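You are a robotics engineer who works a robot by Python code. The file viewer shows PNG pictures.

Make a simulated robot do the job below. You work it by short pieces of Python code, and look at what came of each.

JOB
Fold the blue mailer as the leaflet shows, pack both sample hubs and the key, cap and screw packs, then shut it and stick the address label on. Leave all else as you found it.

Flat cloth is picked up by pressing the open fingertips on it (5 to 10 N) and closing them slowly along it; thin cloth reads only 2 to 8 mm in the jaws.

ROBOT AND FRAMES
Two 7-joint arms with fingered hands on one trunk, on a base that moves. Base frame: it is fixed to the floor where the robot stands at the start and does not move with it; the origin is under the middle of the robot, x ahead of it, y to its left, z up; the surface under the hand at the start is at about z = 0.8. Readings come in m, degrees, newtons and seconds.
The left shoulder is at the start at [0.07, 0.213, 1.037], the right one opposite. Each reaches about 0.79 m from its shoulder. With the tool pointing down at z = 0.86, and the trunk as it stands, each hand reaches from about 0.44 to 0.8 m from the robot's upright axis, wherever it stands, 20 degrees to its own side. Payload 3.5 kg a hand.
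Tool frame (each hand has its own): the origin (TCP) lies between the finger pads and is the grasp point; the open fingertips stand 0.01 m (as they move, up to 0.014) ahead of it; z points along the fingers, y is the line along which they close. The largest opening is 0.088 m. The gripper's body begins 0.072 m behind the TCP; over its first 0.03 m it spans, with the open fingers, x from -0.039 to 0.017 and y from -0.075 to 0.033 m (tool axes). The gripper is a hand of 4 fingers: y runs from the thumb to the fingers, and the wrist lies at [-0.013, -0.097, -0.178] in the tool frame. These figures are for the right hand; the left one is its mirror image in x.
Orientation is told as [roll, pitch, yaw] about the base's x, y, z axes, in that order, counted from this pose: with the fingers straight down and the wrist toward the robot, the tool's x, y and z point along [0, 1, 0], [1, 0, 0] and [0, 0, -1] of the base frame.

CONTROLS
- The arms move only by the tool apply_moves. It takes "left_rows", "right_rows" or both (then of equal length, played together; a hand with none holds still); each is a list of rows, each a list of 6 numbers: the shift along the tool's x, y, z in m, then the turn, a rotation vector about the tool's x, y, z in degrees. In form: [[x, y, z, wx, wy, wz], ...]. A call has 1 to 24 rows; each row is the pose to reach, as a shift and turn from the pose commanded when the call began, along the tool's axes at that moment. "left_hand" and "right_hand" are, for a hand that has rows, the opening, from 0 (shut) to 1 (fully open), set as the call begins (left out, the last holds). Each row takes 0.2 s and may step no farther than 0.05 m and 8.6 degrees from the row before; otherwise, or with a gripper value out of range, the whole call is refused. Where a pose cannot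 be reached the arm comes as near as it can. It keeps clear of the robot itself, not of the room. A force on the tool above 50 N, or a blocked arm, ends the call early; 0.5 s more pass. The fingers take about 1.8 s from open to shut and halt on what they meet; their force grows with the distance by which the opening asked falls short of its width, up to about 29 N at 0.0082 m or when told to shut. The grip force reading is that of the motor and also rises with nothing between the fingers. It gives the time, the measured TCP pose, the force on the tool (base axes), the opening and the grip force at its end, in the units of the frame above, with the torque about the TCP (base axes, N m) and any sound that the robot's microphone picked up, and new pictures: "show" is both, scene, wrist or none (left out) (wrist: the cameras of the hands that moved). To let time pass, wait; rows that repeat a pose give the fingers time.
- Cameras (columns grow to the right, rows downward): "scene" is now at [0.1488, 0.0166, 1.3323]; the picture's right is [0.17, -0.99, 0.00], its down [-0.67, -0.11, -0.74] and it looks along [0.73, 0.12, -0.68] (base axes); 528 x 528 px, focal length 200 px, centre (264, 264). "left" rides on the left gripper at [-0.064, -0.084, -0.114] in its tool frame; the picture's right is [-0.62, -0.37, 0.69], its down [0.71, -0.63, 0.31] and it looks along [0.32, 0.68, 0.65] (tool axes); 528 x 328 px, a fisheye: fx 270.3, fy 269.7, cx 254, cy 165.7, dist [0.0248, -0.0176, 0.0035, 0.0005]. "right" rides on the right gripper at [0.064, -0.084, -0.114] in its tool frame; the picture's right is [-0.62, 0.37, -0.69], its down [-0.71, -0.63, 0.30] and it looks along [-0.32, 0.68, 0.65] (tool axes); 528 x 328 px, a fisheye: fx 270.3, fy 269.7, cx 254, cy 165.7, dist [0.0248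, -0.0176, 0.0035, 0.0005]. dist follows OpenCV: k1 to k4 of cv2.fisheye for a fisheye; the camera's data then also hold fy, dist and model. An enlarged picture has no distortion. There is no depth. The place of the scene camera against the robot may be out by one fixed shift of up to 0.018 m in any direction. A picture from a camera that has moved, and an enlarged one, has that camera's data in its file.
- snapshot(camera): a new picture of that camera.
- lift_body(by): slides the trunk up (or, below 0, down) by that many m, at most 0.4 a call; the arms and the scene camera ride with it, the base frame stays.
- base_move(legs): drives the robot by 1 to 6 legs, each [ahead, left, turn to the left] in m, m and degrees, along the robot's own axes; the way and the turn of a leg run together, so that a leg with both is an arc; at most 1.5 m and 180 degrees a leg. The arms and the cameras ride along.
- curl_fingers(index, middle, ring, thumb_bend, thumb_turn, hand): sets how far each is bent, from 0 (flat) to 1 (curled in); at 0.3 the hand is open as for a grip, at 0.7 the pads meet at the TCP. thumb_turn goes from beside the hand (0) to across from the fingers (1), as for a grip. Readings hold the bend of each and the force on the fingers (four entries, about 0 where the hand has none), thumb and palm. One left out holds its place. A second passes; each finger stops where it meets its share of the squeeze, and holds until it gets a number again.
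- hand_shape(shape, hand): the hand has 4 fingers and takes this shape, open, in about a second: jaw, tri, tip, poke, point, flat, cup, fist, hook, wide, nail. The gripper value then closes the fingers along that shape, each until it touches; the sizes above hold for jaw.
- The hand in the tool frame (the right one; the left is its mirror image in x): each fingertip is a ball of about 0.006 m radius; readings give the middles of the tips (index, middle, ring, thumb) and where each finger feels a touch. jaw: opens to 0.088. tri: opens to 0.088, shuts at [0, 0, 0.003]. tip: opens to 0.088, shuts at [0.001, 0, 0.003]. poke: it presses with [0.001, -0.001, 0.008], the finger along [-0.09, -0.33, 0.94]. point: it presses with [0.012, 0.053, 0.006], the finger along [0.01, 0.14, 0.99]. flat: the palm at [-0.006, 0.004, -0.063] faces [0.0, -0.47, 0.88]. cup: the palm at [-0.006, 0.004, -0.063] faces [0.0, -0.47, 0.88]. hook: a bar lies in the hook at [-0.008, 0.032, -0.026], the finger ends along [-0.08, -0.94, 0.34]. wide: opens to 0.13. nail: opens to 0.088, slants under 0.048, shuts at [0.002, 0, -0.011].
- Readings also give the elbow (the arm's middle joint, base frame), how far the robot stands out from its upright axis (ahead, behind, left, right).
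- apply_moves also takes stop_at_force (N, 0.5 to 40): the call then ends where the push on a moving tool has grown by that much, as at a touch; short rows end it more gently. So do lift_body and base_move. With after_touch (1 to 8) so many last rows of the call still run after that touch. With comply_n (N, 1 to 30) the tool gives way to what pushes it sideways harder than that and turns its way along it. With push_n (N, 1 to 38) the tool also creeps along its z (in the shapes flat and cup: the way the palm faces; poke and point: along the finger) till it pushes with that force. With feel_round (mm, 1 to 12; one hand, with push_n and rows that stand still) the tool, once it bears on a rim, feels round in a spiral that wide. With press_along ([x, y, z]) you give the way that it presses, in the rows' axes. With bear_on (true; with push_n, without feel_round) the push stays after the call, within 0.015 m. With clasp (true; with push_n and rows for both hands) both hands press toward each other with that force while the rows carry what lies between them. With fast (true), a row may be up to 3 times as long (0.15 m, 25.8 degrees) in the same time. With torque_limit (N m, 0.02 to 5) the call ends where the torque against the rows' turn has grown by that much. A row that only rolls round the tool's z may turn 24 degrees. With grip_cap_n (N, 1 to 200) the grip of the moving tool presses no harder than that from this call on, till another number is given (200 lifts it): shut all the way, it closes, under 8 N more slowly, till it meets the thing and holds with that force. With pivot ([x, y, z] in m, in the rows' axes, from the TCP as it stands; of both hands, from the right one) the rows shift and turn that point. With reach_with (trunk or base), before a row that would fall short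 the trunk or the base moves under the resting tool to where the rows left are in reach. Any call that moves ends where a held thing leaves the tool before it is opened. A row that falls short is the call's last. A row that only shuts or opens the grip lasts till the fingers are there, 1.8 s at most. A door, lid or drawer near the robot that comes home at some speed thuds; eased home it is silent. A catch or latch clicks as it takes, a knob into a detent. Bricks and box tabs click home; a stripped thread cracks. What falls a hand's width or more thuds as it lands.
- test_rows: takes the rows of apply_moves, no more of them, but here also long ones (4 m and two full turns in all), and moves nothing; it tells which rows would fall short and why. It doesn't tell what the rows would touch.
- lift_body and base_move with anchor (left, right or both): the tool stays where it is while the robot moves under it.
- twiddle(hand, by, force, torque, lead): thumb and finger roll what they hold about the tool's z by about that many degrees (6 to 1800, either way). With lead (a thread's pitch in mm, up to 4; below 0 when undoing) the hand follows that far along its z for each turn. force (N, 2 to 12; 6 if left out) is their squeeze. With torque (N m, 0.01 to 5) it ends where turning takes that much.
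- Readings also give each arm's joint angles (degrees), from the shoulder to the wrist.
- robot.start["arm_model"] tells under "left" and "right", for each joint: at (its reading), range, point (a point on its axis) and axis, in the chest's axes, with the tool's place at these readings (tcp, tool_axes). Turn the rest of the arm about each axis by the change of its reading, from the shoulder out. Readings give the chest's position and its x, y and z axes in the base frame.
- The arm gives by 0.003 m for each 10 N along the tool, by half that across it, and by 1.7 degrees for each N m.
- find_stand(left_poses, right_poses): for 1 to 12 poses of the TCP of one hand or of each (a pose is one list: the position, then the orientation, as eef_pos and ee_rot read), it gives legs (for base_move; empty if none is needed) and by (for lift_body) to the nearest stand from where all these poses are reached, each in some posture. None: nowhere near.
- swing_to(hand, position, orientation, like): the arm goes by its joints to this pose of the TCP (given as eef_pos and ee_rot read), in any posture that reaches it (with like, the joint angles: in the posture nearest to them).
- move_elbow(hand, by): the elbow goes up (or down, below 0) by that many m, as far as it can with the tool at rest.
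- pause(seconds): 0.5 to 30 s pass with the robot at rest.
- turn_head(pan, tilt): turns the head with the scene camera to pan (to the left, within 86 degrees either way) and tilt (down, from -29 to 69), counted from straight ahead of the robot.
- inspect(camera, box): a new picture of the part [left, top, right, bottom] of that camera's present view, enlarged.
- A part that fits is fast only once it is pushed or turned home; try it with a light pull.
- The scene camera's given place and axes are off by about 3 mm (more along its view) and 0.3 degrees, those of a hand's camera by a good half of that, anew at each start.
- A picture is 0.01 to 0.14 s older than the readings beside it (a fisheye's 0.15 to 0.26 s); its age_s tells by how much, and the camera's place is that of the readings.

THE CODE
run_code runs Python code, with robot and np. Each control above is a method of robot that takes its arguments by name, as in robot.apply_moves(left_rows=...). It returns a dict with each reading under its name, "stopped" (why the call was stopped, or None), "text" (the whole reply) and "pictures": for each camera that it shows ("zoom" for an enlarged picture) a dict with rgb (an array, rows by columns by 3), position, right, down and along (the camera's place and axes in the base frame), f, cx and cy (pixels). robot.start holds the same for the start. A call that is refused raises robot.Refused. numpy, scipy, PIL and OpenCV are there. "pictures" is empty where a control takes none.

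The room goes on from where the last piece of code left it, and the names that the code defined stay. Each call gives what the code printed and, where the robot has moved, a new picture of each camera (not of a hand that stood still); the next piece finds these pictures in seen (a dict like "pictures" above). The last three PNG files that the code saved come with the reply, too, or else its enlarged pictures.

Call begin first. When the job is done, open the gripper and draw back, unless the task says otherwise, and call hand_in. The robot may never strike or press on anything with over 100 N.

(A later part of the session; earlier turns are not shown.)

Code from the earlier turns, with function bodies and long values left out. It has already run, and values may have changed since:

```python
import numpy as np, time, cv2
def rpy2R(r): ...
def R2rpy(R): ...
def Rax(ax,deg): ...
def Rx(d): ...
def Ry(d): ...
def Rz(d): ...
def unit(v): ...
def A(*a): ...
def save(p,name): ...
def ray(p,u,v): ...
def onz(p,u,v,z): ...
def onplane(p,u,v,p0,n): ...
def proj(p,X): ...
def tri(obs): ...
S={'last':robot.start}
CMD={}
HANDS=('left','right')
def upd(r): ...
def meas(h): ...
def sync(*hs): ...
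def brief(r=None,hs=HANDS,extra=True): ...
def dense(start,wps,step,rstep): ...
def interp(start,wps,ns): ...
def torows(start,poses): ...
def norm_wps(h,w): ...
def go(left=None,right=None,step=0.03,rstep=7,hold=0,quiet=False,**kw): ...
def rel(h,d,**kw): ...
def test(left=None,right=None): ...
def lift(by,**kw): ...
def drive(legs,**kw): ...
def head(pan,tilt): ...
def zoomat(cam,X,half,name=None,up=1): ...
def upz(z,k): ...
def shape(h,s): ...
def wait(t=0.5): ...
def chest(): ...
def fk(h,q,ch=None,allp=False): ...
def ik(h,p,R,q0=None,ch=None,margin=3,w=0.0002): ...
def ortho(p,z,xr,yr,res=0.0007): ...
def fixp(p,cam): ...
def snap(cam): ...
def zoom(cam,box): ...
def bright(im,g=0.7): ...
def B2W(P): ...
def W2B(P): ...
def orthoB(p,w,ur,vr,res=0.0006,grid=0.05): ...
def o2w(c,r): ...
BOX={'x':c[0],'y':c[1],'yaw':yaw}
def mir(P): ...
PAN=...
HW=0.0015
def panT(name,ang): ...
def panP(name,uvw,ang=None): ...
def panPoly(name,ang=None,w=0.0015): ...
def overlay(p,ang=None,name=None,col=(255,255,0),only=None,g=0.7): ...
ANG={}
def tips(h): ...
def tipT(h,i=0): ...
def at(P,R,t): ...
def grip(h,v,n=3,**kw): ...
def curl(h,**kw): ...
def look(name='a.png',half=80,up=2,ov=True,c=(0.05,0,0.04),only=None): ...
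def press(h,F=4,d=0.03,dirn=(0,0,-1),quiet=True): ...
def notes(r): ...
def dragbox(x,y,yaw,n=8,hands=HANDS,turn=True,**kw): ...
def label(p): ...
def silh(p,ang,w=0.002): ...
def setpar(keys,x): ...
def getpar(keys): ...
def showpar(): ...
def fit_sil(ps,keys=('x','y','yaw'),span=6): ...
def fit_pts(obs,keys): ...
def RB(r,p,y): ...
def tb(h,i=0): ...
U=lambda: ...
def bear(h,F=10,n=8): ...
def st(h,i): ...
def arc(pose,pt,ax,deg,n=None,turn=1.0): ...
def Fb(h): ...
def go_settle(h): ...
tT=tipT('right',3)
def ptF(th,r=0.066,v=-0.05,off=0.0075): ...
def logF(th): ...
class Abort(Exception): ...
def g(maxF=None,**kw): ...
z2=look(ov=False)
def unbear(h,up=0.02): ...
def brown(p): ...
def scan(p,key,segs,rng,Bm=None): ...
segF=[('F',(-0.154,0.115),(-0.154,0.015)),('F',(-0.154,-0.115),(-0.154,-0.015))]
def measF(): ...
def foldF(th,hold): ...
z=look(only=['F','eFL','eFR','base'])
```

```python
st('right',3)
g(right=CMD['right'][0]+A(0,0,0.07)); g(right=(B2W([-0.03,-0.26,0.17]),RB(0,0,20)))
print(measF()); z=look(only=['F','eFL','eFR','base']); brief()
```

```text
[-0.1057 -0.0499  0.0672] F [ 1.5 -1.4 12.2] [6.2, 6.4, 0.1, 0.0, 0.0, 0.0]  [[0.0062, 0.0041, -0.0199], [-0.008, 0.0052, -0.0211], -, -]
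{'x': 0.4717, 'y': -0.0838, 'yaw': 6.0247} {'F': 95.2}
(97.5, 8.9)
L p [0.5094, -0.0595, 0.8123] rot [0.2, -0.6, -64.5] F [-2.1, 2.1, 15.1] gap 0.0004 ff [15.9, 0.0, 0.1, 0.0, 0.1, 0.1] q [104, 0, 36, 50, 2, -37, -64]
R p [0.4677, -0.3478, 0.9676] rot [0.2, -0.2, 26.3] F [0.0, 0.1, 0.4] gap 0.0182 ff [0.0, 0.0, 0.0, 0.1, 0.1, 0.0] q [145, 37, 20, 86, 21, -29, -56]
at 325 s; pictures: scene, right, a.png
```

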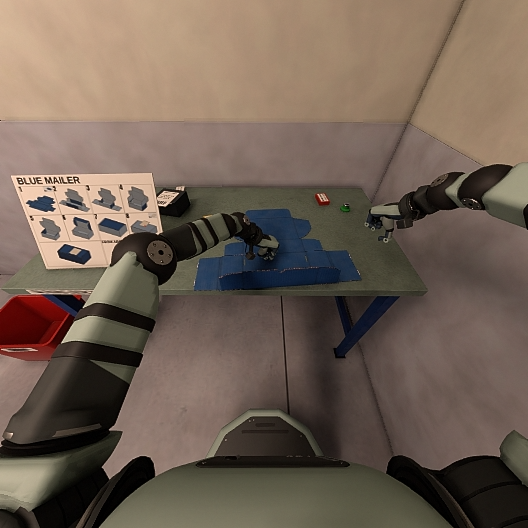

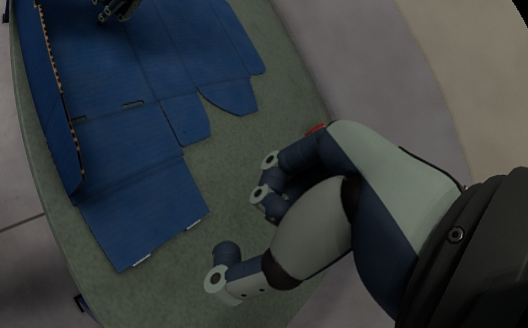

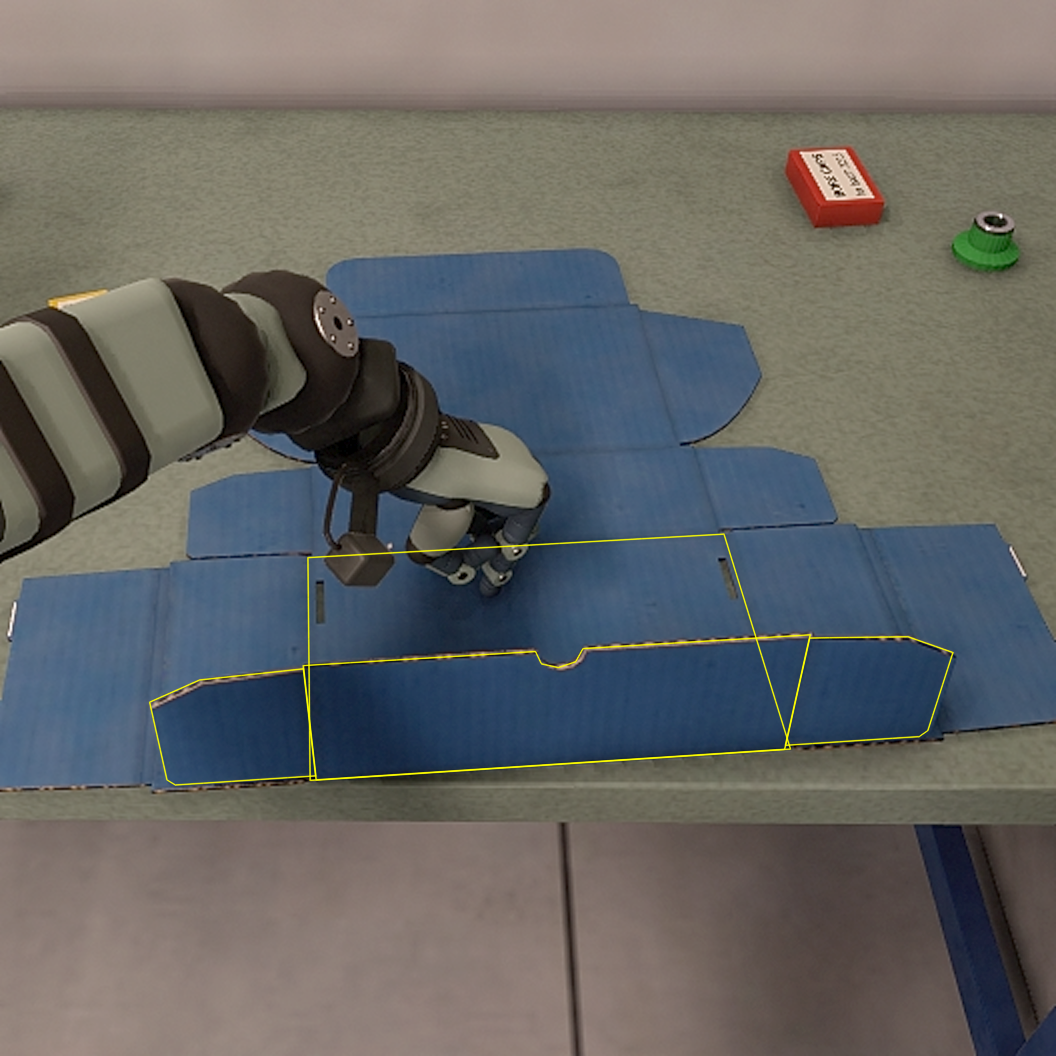

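```python
lib8=r'''
def caps(a,b,r,d=0.006):
    a=np.array(a,float);b=np.array(b,float);n=max(2,int(np.linalg.norm(b-a)/d)+1)
    return [np.r_[x,r] for x in np.linspace(a,b,n)]
MCP=[A(0.009,0.022,-0.069),A(-0.009,0.024,-0.070),A(-0.026,0.020,-0.072)]
def fchain(m,tip,L=(0.041,0.0215,0.0135),k=0.75):
    d=tip-m; D=np.linalg.norm(d[1:]); bs=np.radians(np.linspace(0,110,111))
    ex=L[0]+L[1]*np.cos(bs)+L[2]*np.cos(bs*(1+k)); ey=L[1]*np.sin(bs)+L[2]*np.sin(bs*(1+k))
    i=np.argmin(abs(np.hypot(ex,ey)-D)); b=bs[i]; a0=np.arctan2(d[1],d[2])+np.arctan2(ey[i],ex[i])
    p1=m+A(d[0]*0.55,L[0]*np.sin(a0),L[0]*np.cos(a0)); p2=p1+A(d[0]*0.28,L[1]*np.sin(a0-b),L[1]*np.cos(a0-b))
    return [m,p1,p2,tip]
THB={'nail':[(0,-0.031,-0.08),(0,-0.0425,-0.046),(0,-0.051,-0.017)],'jaw':[(0,-0.031,-0.08),(0,-0.042,-0.043),(0,-0.051,-0.015)],
'poke':[(0.003,-0.031,-0.08),(0.007,-0.030,-0.038),(0.010,-0.005,-0.019)],'point':[(0.003,-0.031,-0.08),(0.014,-0.016,-0.042),(0.017,0.010,-0.023)],
'flat':[(0.003,-0.031,-0.08),(0.025,0.003,-0.062),(0.034,0.029,-0.046)],'wide':[(0,-0.031,-0.08),(0.002,-0.049,-0.046),(0.004,-0.058,-0.022)]}
def handmodel(h,tp=None,thumb=None):
    tp=np.array(S['last'][h+'_fingertips'] if tp is None else tp,float).copy(); m=A(-1,1,1) if h=='left' else A(1,1,1); tp*=m
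    thumb=thumb or S['last'][h+'_shape']; out={}
    for i,nm in enumerate(('index','middle','ring')):
        c=fchain(MCP[i],tp[i]); out[nm]=caps(c[0],c[1],0.0075)+caps(c[1],c[2],0.0068)+caps(c[2],c[3],0.0062)
    if thumb in THB and thumb!='jaw': c=[A(*x) for x in THB[thumb]]
    else:
        c0=A(0,-0.031,-0.08); d=tp[3]-c0; c=[c0,c0+d*0.46+A(0,-0.004,0),c0+d*0.8+A(0,-0.005,0)]
    out['thumb']=caps(c[0],c[1],0.0135)+caps(c[1],c[2],0.008)+caps(c[2],tp[3],0.0068)
    out['palm']=sum([caps((x,0.014,-0.075),(x*0.7-0.003,-0.050,-0.112),0.014,0.012) for x in (0.003,-0.011,-0.025)],[])
    out['wrist']=caps((-0.013,-0.066,-0.130),(-0.013,-0.097,-0.178),0.036,0.02)+[A(-0.013,-0.097,-0.178,0.045)]
    out['cam']=[A(0.068,-0.092,-0.122,0.019)]+caps((0.064,-0.09,-0.122),(0.01,-0.075,-0.135),0.008,0.015)
    return {k:np.array(v)*np.r_[m,1] for k,v in out.items()}
def hworld(M,pose): return {k:np.c_[v[:,:3]@pose[1].T+pose[0],v[:,3]] for k,v in M.items()}
def dpoly(P,poly):
    poly=np.array(poly); a=poly; b=np.roll(poly,-1,0); ab=b-a
    t=np.clip(((P[:,None,:2]-a)*ab).sum(2)/(ab*ab).sum(1),0,1); d=np.linalg.norm(P[:,None,:2]-(a+t[...,None]*ab),axis=2).min(1)
    y=P[:,1:2]; cr=((a[:,1]>y)!=(b[:,1]>y))&(P[:,0:1]<a[:,0]+(y-a[:,1])*ab[:,0]/np.where(ab[:,1]==0,1e-9,ab[:,1]))
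    d[cr.sum(1)%2==1]=0
    return np.hypot(d,np.maximum(0,abs(P[:,2]-HW)-0.0015))
def clear(M,pose,ang=None,thr=0.004,other=None):
    ang=ANG if ang is None else ang; Wd=hworld(M,pose); out=[]
    names=np.concatenate([[k]*len(v) for k,v in Wd.items()]); X=np.vstack(list(Wd.values())); Pb=W2B(X[:,:3])
    def add(d,k):
        for nm in Wd:
            x=d[names==nm].min()
            if x<thr: out.append('%s-%s %.0f'%(nm,k,x*1000))
    for k in PAN:
        R,t=panT(k,ang); add(dpoly((Pb-t)@R,PAN[k][3])-X[:,3],k)
    add(np.hypot(np.maximum(0,X[:,2]-0.8),np.maximum(0,0.383-0.024*X[:,1]-X[:,0]))-X[:,3],'table')
    if other is not None:
        Y=np.vstack(list(hworld(*other).values())); add((np.linalg.norm(X[:,None,:3]-Y[None,:,:3],axis=2)-Y[None,:,3]).min(1)-X[:,3]-0.008,'hand')
    return out
def drawhand(im,p,M,pose,col=(0,255,0)):
    for k,v in hworld(M,pose).items():
        uv=proj(p,v[:,:3]); d=(v[:,:3]-p['position'])@p['along']
        for (u,w),r,dd in zip(uv,v[:,3],d): cv2.circle(im,(int(u),int(w)),int(r*p['f']/dd),col,1,cv2.LINE_AA)
    return im
'''
open('lib8.py','w').write(lib8); exec(lib8)
out=[]
for h in HANDS:
    z=zoomat('scene',meas(h)[0]+meas(h)[1]@A(0,-0.04,-0.08),42); im=np.ascontiguousarray(bright(z['rgb']))
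    out.append(np.vstack([im.copy(),drawhand(im,z,handmodel(h),meas(h))]))
save(np.hstack(out),'a.png')
print(clear(handmodel('left'),meas('left'),thr=0.02))
```

```text
['index-base 0', 'index-table 3']
at 325 s; pictures: a.png
```

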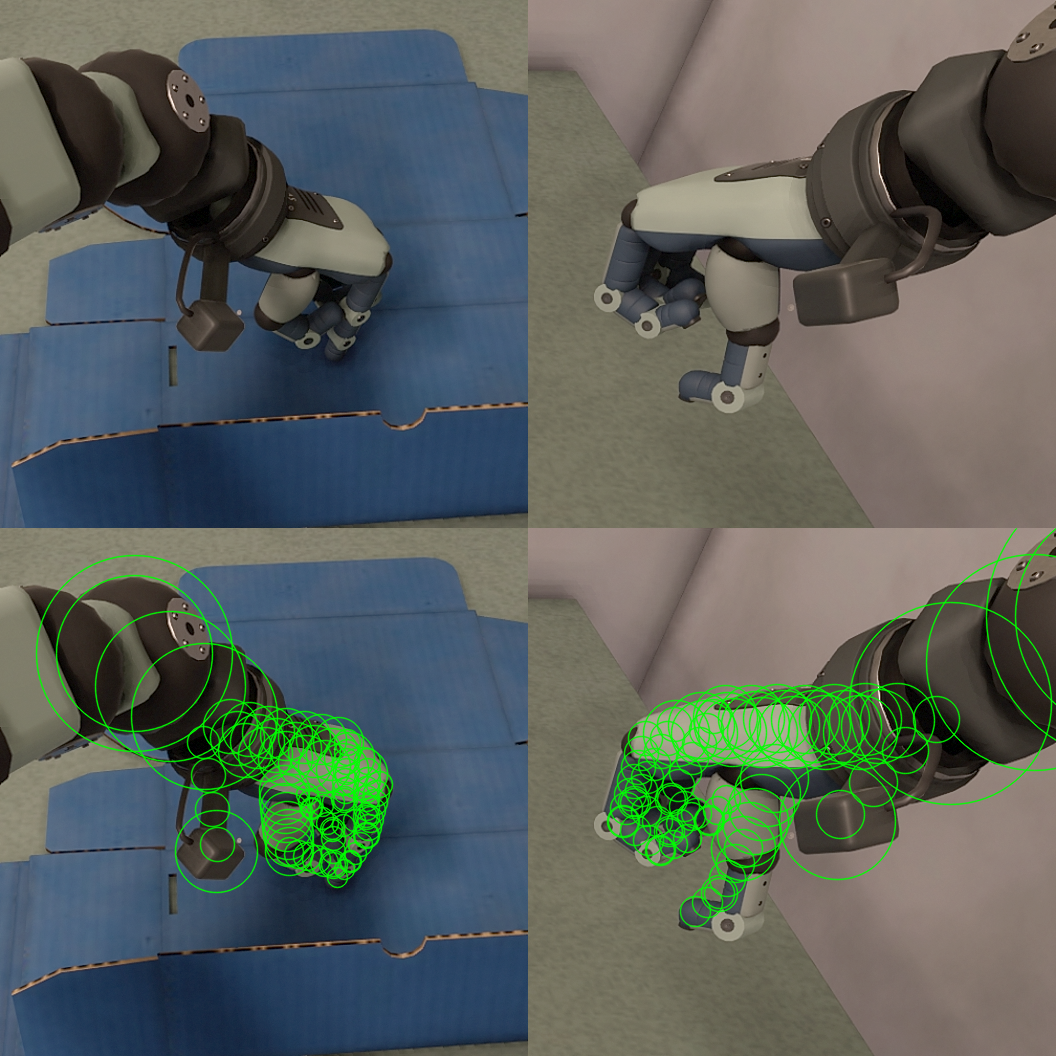

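```python
lib8=lib8.replace("caps((-0.013,-0.066,-0.130),(-0.013,-0.097,-0.178),0.036,0.02)","caps((-0.011,-0.060,-0.126),(-0.013,-0.097,-0.178),0.037,0.02)")
open('lib8.py','w').write(lib8); exec(lib8)
print(S['last']['right_shape'])
unbear('left',0.03)
g(left=(B2W([0.0,0.04,0.16]),RB(0,0,-30)))
shape('left','jaw'); grip('left',0.45,4)
pg=panP('F',(-0.077-0.058,0.035,0.0015)); Rg=RB(0,ANG['F']-90,0)
test(left=[(pg+A(0,0,0.07),Rg),(pg,Rg)])
Q=Rz(-88.7-BOX['yaw']); c0=A(BOX['x'],BOX['y'],0); c1=A(0.532,-0.11,0)
test(left=[(pg,Rg),(c1+Q@(pg-c0),Q@Rg)])
g(left=[(pg+Rg@A(0,0,-0.07),Rg),(pg,Rg)],step=0.015,maxF=4); brief()
print(clear(handmodel('left'),meas('left'),thr=0.02))
```

```text
fingers
every row is in reach
left fingertips at the last pose, as now bent (base frame): [[0.425, -0.058, 0.853], [0.423, -0.044, 0.853], [0.422, -0.03, 0.856], [0.373, -0.058, 0.861]]
left hand would fall short: row 2 (row 2: the arm is stretched; short by 0.036 m and 20.0 degrees; no clear posture reaches the last pose from here; it does with the base 0.2 m ahead and 0.0 to the left; with reach_with the robot looks for a place from which the rows are in reach)
left fingertips at the last pose, as now bent (base frame): [[0.561, -0.066, 0.854], [0.575, -0.065, 0.854], [0.589, -0.066, 0.857], [0.565, -0.014, 0.862]]
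L p [0.3977, -0.0563, 0.8585] rot [0.1, 7.3, 5.8] F [-0.3, 0.5, 0.6] gap 0.0396 ff [0.0, 0.0, 0.0, 0.0, 0.0, 0.0] q [129, -5, 48, 93, 49, -7, 11]
R p [0.4686, -0.3483, 0.9678] rot [0.2, -0.1, 26.3] F [0.6, -0.8, -0.2] gap 0.0182 ff [0.0, 0.1, 0.0, 0.0, 0.0, 0.0] q [146, 37, 20, 86, 21, -29, -56]
['index-F 17', 'middle-F 17', 'ring-F 18', 'thumb-F 19']
at 334 s; pictures: scene, left
```

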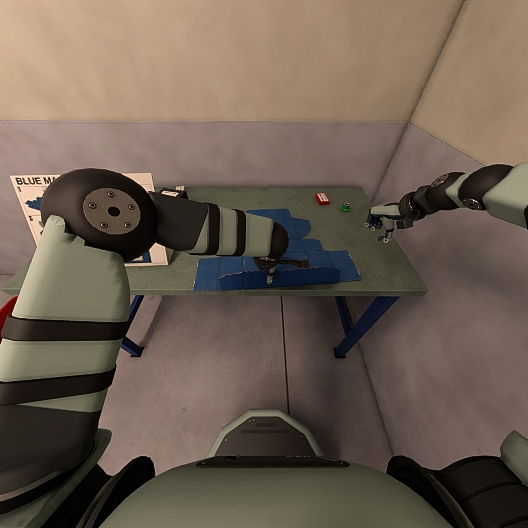

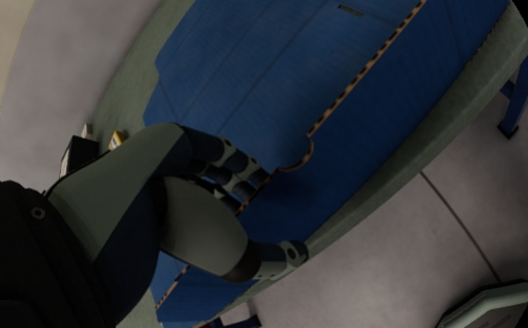

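```python
g(right=(B2W([-0.03,-0.30,0.25]),RB(0,0,20)))
r=grip('left',0.0,8,grip_cap_n=15); brief(r,('left',))
rel('left',[0,0,0.002],quiet=True)
dragbox(0.50,-0.10,-35,n=6,hands=('left',))
z=look('b.png',half=95)
drive([[0.09,0,0]],anchor='left'); brief()
dragbox(0.53,-0.10,-88.7,n=8,hands=('left',))
z=look(half=110)
```

```text
L p [0.398, -0.0563, 0.8587] rot [0.1, 7.3, 5.7] F [0.3, 0.1, -0.3] gap 0.0 ff [7.4, 4.2, 2.6, 0.1, 14.1, 0.0] q [129, -5, 48, 93, 49, -7, 11]
L p [0.4622, -0.0306, 0.8627] rot [0.3, 7.5, -35.2] F [0.1, 0.0, -0.8] gap 0.0 ff [11.3, 3.0, 0.8, 0.1, 14.8, 0.0] q [124, 3, 37, 78, 21, -20, -38]
base [-0.0401, -0.0618, 1.4] None
L p [0.4634, -0.031, 0.8619] rot [0.3, 7.5, -35.3] F [-0.5, -0.1, -0.7] gap 0.0 ff [10.5, 3.4, 1.3, 0.0, 15.1, 0.0] q [133, 9, 41, 104, 25, -6, -30]
R p [0.5621, -0.3862, 1.0478] rot [0.2, -0.1, 26.2] F [0.4, -1.0, -0.3] gap 0.0182 ff [0.1, 0.1, 0.1, 0.0, 0.0, 0.0] q [150, 34, 17, 73, 24, -45, -59]
L p [0.5638, -0.0301, 0.8633] rot [0.3, 7.4, -88.9] F [0.3, 0.1, -1.0] gap 0.0 ff [11.6, 1.1, 1.9, 0.1, 14.5, 0.0] q [112, 0, 31, 51, -1, -58, -78]
at 354 s; pictures: scene, right, left, b.png, a.png
```

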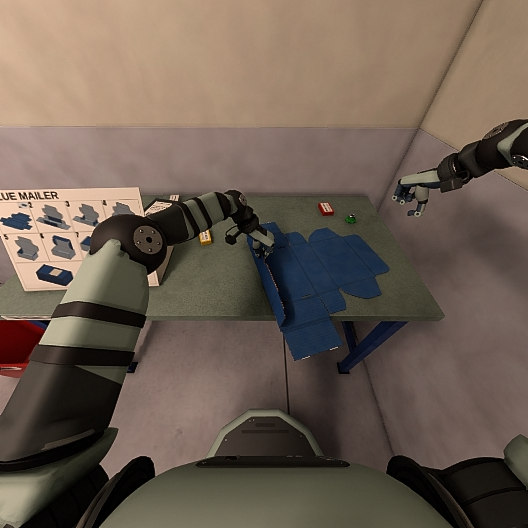

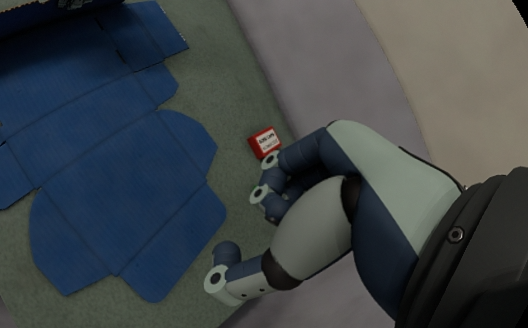

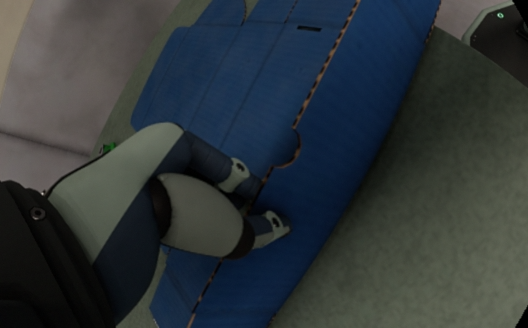

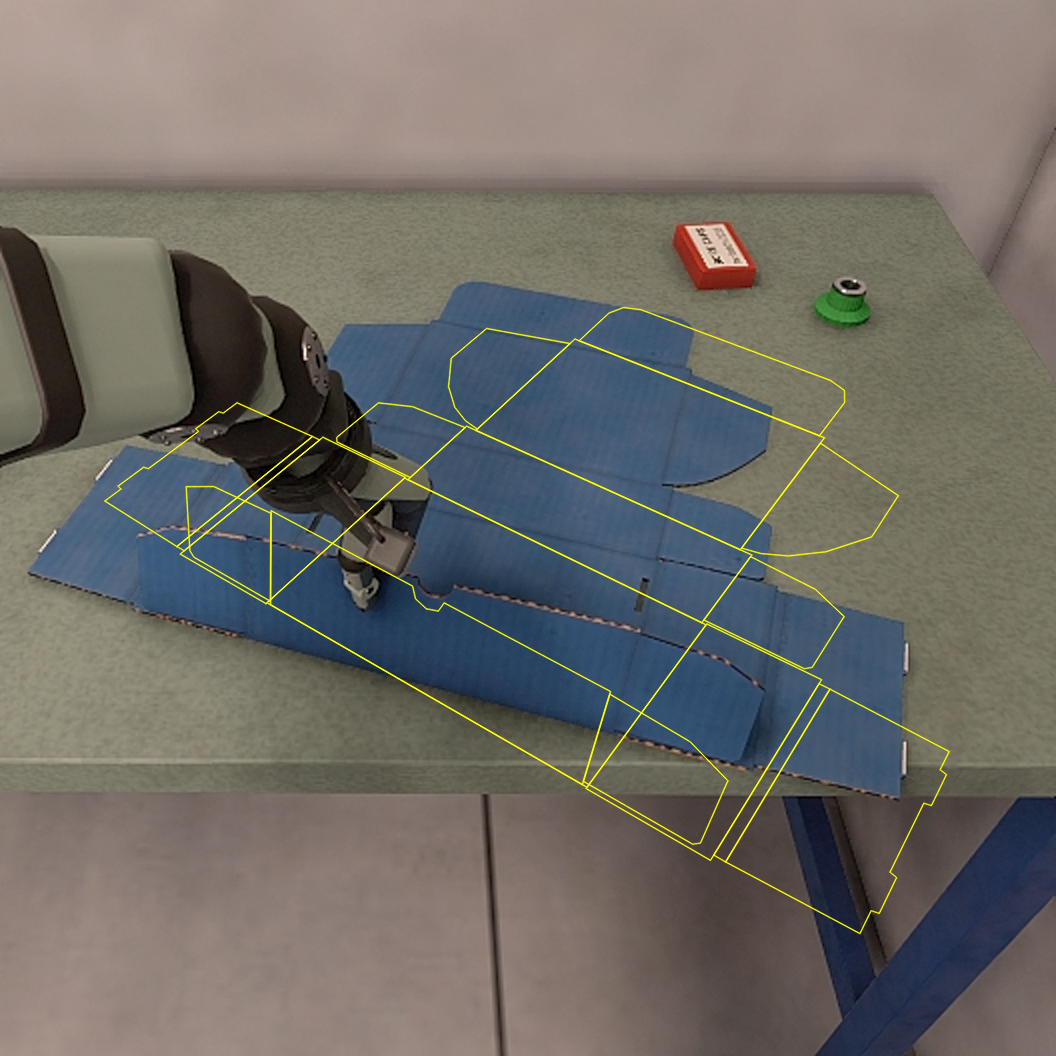

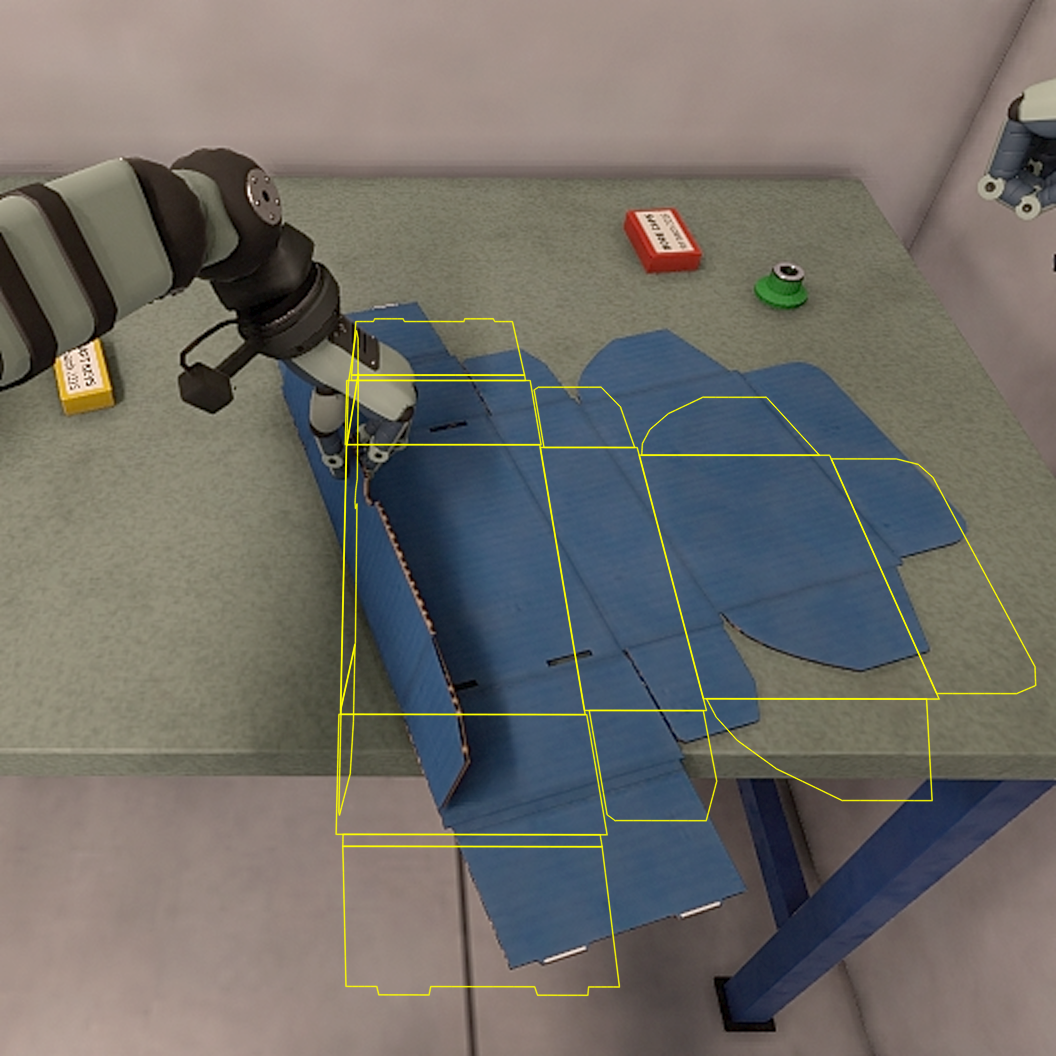

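```python
def refit(keys=('x','y','yaw'),half=110,name='a.png',span=8,c=(0.05,0,0.04),only=None):
    z=zoomat('scene',B2W(c),half); fit_sil(z,keys,span=span); z=upz(z,2)
    if name: overlay(z,name=name,only=only)
    return z
BOX.update(x=0.555,y=-0.11,yaw=-70); refit(name=None,span=15)
dragbox(0.525,0.02,-88.7,n=8,hands=('left',))
z=refit(span=15)
```

```text
{'x': 0.5467, 'y': -0.0992, 'yaw': -71.5541} {'F': 97.5}
L p [0.5627, 0.0823, 0.8627] rot [0.6, 7.6, -106.1] F [-0.5, -0.8, -1.1] gap 0.0 ff [11.5, 1.0, 1.7, 0.1, 13.9, 0.1] q [110, 9, 23, 46, -12, -74, -94]
{'x': 0.5246, 'y': 0.0202, 'yaw': -89.1036} {'F': 97.5}
at 358 s; pictures: scene, left, a.png
```

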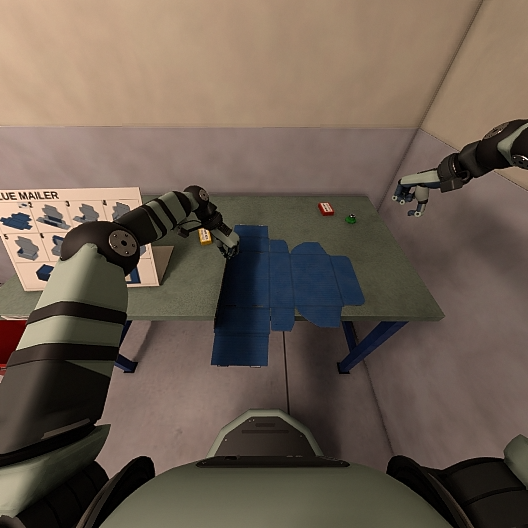

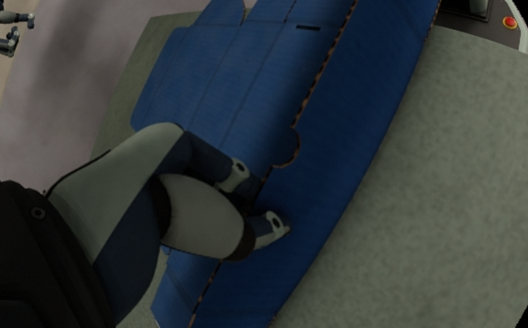

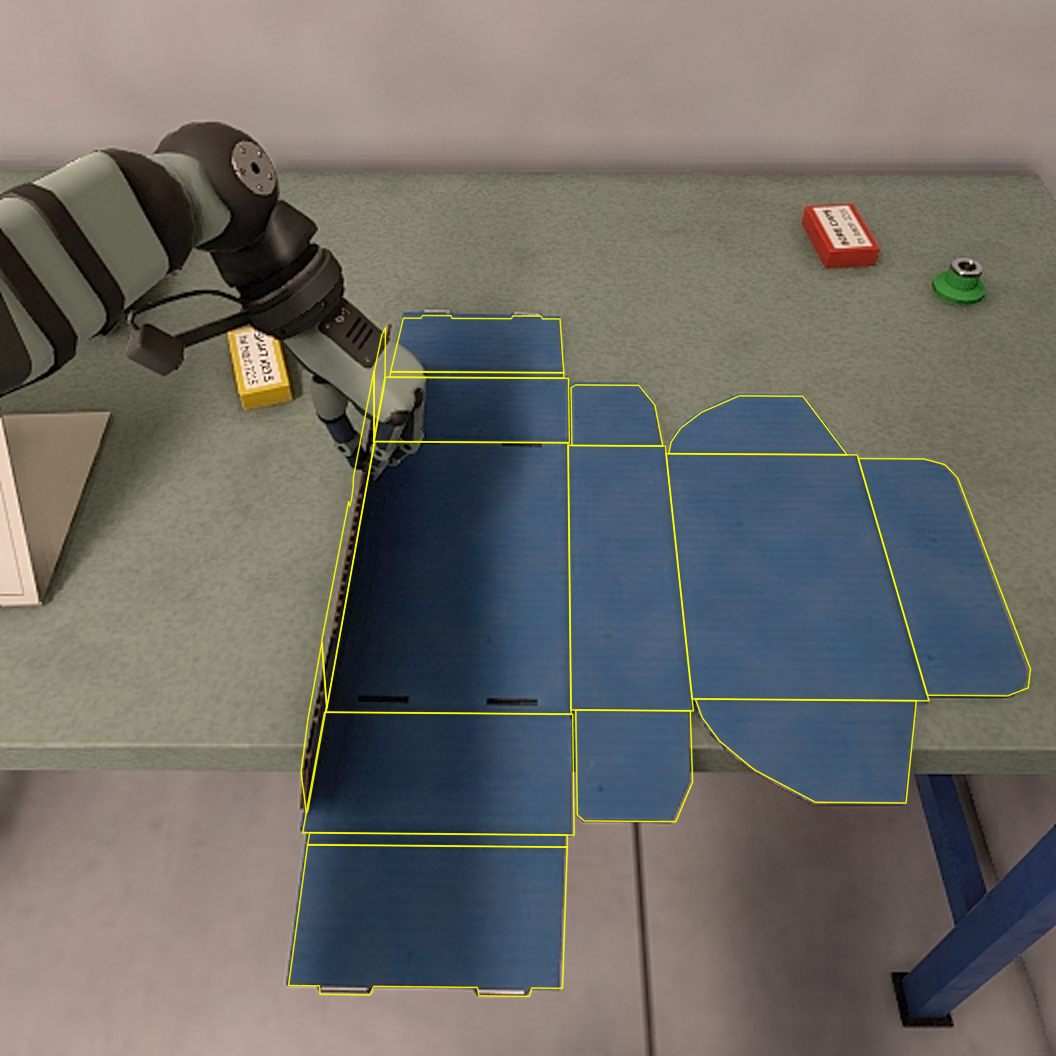

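```python
grip('left',0.5,5); g(left=CMD['left'][0]+A(0,0,0.07))
drive([[0,0.05,0]])
shape('left','poke'); tL=tipT('left')
z=refit(name=None)
g(left=[at(B2W([0.01,-0.03,0.13]),RB(0,0,35),tL)]); 
P=at(B2W([0.01,-0.03,0.02]),RB(0,0,35),tL); print(clear(handmodel('left'),P,thr=0.012))
g(left=P,maxF=4); press('left',3,0.02); bear('left',14)
shape('right','nail'); grip('right',0.55,4); tT=tipT('right',3); MR=handmodel('right')
def ptB(th,r,v,off=0.0075):
    t=np.radians(th); return B2W([0.077+r*np.cos(t)+off*np.sin(t),v,0.0015+r*np.sin(t)-off*np.cos(t)])
for th in (0,20,40,60,80,100):
    an=dict(ANG,B=th); print(th,clear(MR,at(ptB(th,0.191,-0.160),RB(0,-20+th*0.2,160),tT),an,other=(handmodel('left'),meas('left'))))
g(right=[at(ptB(0,0.215,-0.165,-0.08),RB(0,-20,160),tT)]); brief(); print(S['last']['stands out'],S['last']['right_elbow'])
```

```text
base [-0.0414, -0.0081, 1.2] None
{'x': 0.5217, 'y': 0.0228, 'yaw': -90.4673} {'F': 97.5}
[]
STOPPED stopped in row 9 (left hand): the force on the tool changed by as much as was asked; the commanded pose now lies on the row's line, as far along as the tool got
L p [0.4919, 0.0166, 0.8074] rot [-0.2, -0.4, -55.4] F [1.9, -1.2, 6.9] gap 0.0 ff [6.3, 0.0, 0.0, 0.1, 0.1, 0.0] q [122, 11, 31, 96, 2, -7, -55]
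0 ['thumb-wR -1']
20 ['thumb-wR -1']
40 ['thumb-wR -1']
60 ['thumb-wR -1']
80 ['thumb-wR -1']
100 ['ring-wR -0', 'thumb-wR -1']
L p [0.4892, 0.0177, 0.8093] rot [-0.2, -0.4, -55.6] F [-3.9, 4.1, 18.6] gap 0.0 ff [18.9, 0.0, 0.0, 0.0, 0.0, 0.0] q [122, 11, 31, 96, 2, -8, -55]
R p [0.3681, -0.2398, 0.8793] rot [-0.2, -20.1, 69.6] F [0.2, 0.1, -0.1] gap 0.0482 ff [0.0, 0.0, 0.0, 0.0, 0.0, 0.0] q [169, 70, -6, 122, 9, -32, -103]
[0.578, 0.265, 0.32, 0.566] [0.0868, -0.4984, 1.1455]
at 378 s; pictures: scene, right, left, 374_zoom.png
```

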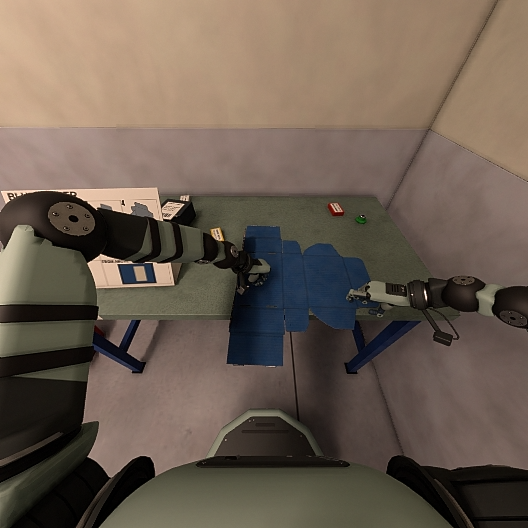

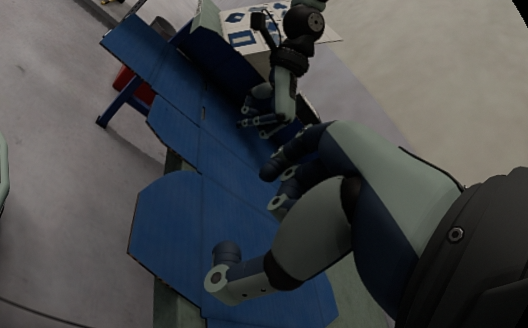

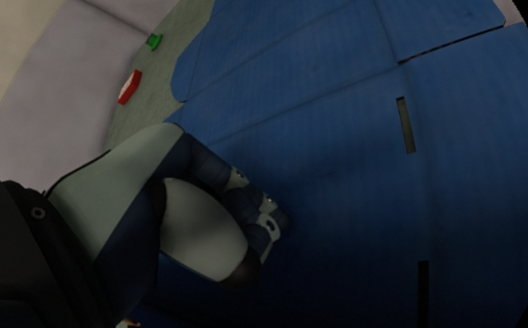

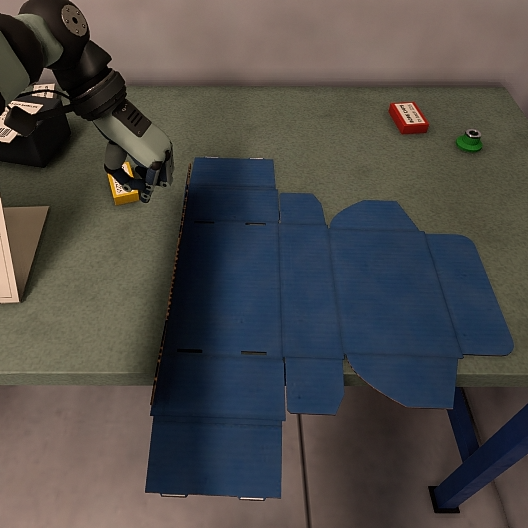

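```python
z=refit(name=None,span=3)
g(right=[at(ptB(0,0.222,-0.168,-0.04),RB(0,-20,135),tT)]); print(S['last']['stands out'])
g(right=[at(ptB(0,0.222,-0.168,0.011),RB(0,-20,135),tT)],step=0.01,maxF=4); print(S['last']['stands out']); st('right',3)
g(right=[at(ptB(0,0.189,-0.160,0.011),RB(0,-20,135),tT)],step=0.008,maxF=4); st('right',3)
for th in (5,10,15,20,30):
    g(right=at(ptB(th,0.189,-0.160),RB(0,-20+th*0.2,135+th*0.3),tT),step=0.01,hold=2,maxF=8); print(th,end=' '); st('right',3)
ANG['B']=26; ANG['wR']=8; z=look(half=100)
```

```text
{'x': 0.5221, 'y': 0.0232, 'yaw': -90.4973} {'F': 97.5}
[0.578, 0.265, 0.322, 0.548]
[0.58, 0.265, 0.321, 0.559]
[ 0.3015 -0.1683 -0.0112] F [ 0.1 -1.1  2.9] [2.4, 0.0, 0.1, 0.0, 0.0, 0.0]  [[0.0026, 0.0273, -0.0043], -, -, -]
[ 0.2689 -0.1589 -0.0092] F [ 0.6 -0.7  2. ] [1.8, 0.0, 0.0, 0.1, 0.1, 0.0]  [[0.0027, 0.0279, -0.0042], -, -, -]
5 [ 0.2689 -0.1595  0.0089] F [-0.1 -0.1 -0.3] [0.1, 0.1, 0.0, 0.0, 0.6, 0.0]  [-, -, -, [-0.0004, -0.0361, -0.0193]]
10 [ 0.2659 -0.1605  0.0254] F [ 0.4  0.  -1. ] [0.0, 0.0, 0.0, 0.0, 1.4, 0.1]  [-, -, -, [0.0001, -0.0285, -0.0173]]
15 [ 0.2635 -0.1596  0.0428] F [-0.5 -0.3 -1.3] [0.0, 0.0, 0.1, 0.0, 1.1, 0.1]  [-, -, -, [0.0015, -0.0278, -0.0162]]
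20 [ 0.2582 -0.16    0.0575] F [ 1.   0.2 -1.3] [0.1, 0.0, 0.1, 0.1, 1.2, 0.0]  [-, -, -, [0.0, -0.0278, -0.0153]]
30 [ 0.2467 -0.1599  0.0885] F [ 0.5 -0.1 -1.9] [0.0, 0.0, 0.0, 0.0, 1.5, 0.0]  [-, -, -, [0.0014, -0.0277, -0.0149]]
at 390 s; pictures: scene, right, a.png
```

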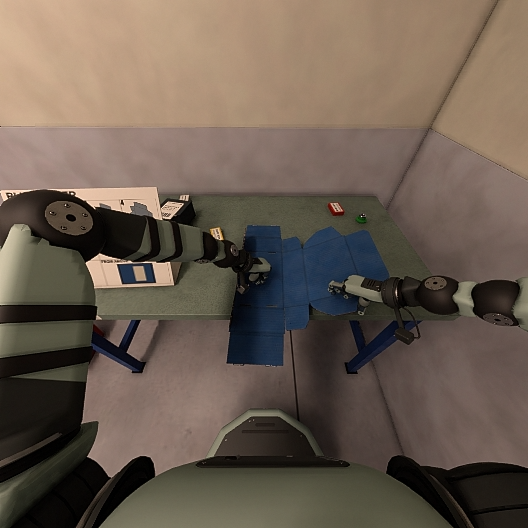

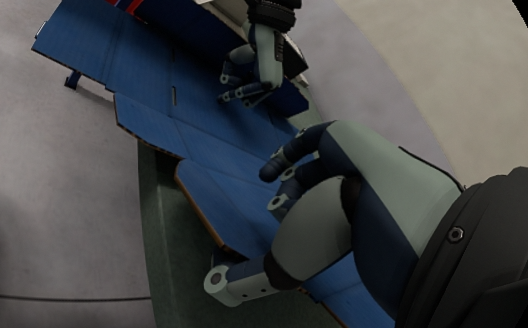

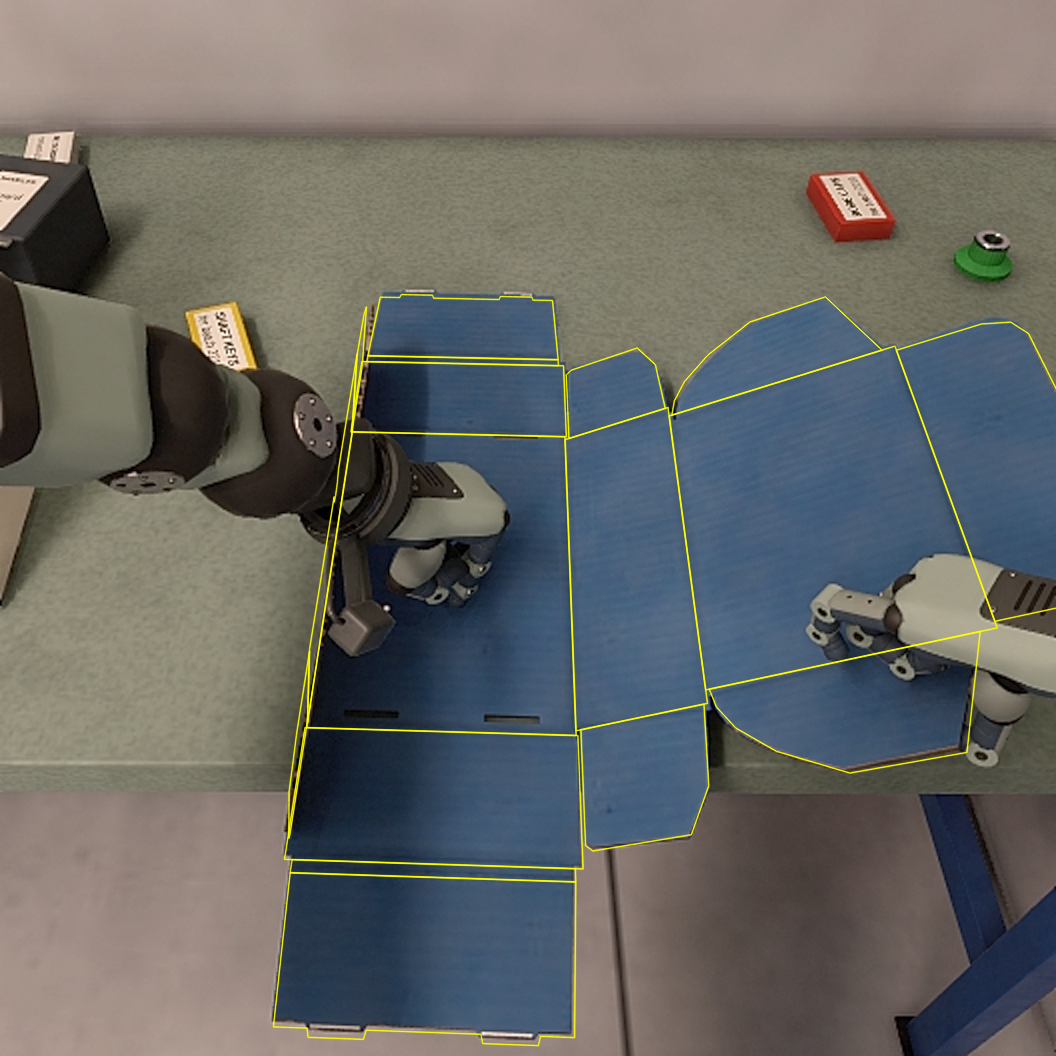

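```python
ML=handmodel('left')
for th in (45,60,75,90,100,108):
    P=at(ptB(th,0.187,-0.159),RB(0,-14+(th-30)*0.3,min(170,135+th*0.4)),tT); an=dict(ANG,B=th-3)
    c1=clear(MR,P,an,other=(ML,meas('left'))); c2=clear(ML,meas('left'),an,thr=0.008)
    print(th,c1,c2)
    if any('hand' in x for x in c1) or any(('-B' in x or 'lid' in x) for x in c2): break
    g(right=P,step=0.012,hold=2,maxF=8); st('right',3); ANG['B']=th-3
z=look(half=110,c=(0.03,0,0.1))
```

```text
45 ['thumb-wR -4'] ['index-base -1', 'index-table 2']
[ 0.2151 -0.1601  0.128 ] F [ 1.   0.3 -1.4] [0.1, 0.1, 0.0, 0.1, 1.6, 0.0]  [-, -, -, [0.0019, -0.0259, -0.0142]]
60 ['thumb-wR -4'] ['index-base -1', 'index-table 2']
[ 0.1767 -0.1599  0.1612] F [ 1.3 -0.6 -1.5] [0.0, 0.0, 0.0, 0.0, 1.7, 0.0]  [-, -, -, [0.0, -0.0261, -0.0127]]
75 ['thumb-wR -4'] ['index-base -2', 'index-table 1']
[ 0.1324 -0.1588  0.1797] F [ 1.3 -0.1 -0.9] [0.1, 0.0, 0.0, 0.1, 1.3, 0.0]  [-, -, -, [-0.0005, -0.0263, -0.012]]
90 ['thumb-wR -4'] ['index-base -0', 'index-table 3']
[ 0.0856 -0.1576  0.1876] F [ 0.9 -0.3 -0.3] [0.0, 0.1, 0.0, 0.0, 1.4, 0.0]  [-, -, -, [0.0004, -0.0263, -0.0114]]
100 ['thumb-wR -4'] ['index-base -0', 'index-table 3']
[ 0.0523 -0.159   0.1871] F [ 1.1 -0.3 -0.4] [0.0, 0.0, 0.0, 0.0, 1.2, 0.0]  [-, -, -, [0.0008, -0.025, -0.0118]]
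108 ['thumb-wR -4'] ['index-base -0', 'index-table 3']
[ 0.026  -0.1583  0.1811] F [ 0.7 -0.3  0.1] [0.1, 0.0, 0.1, 0.0, 1.1, 0.0]  [-, -, -, [0.0001, -0.0259, -0.0096]]
at 401 s; pictures: scene, right, a.png
```

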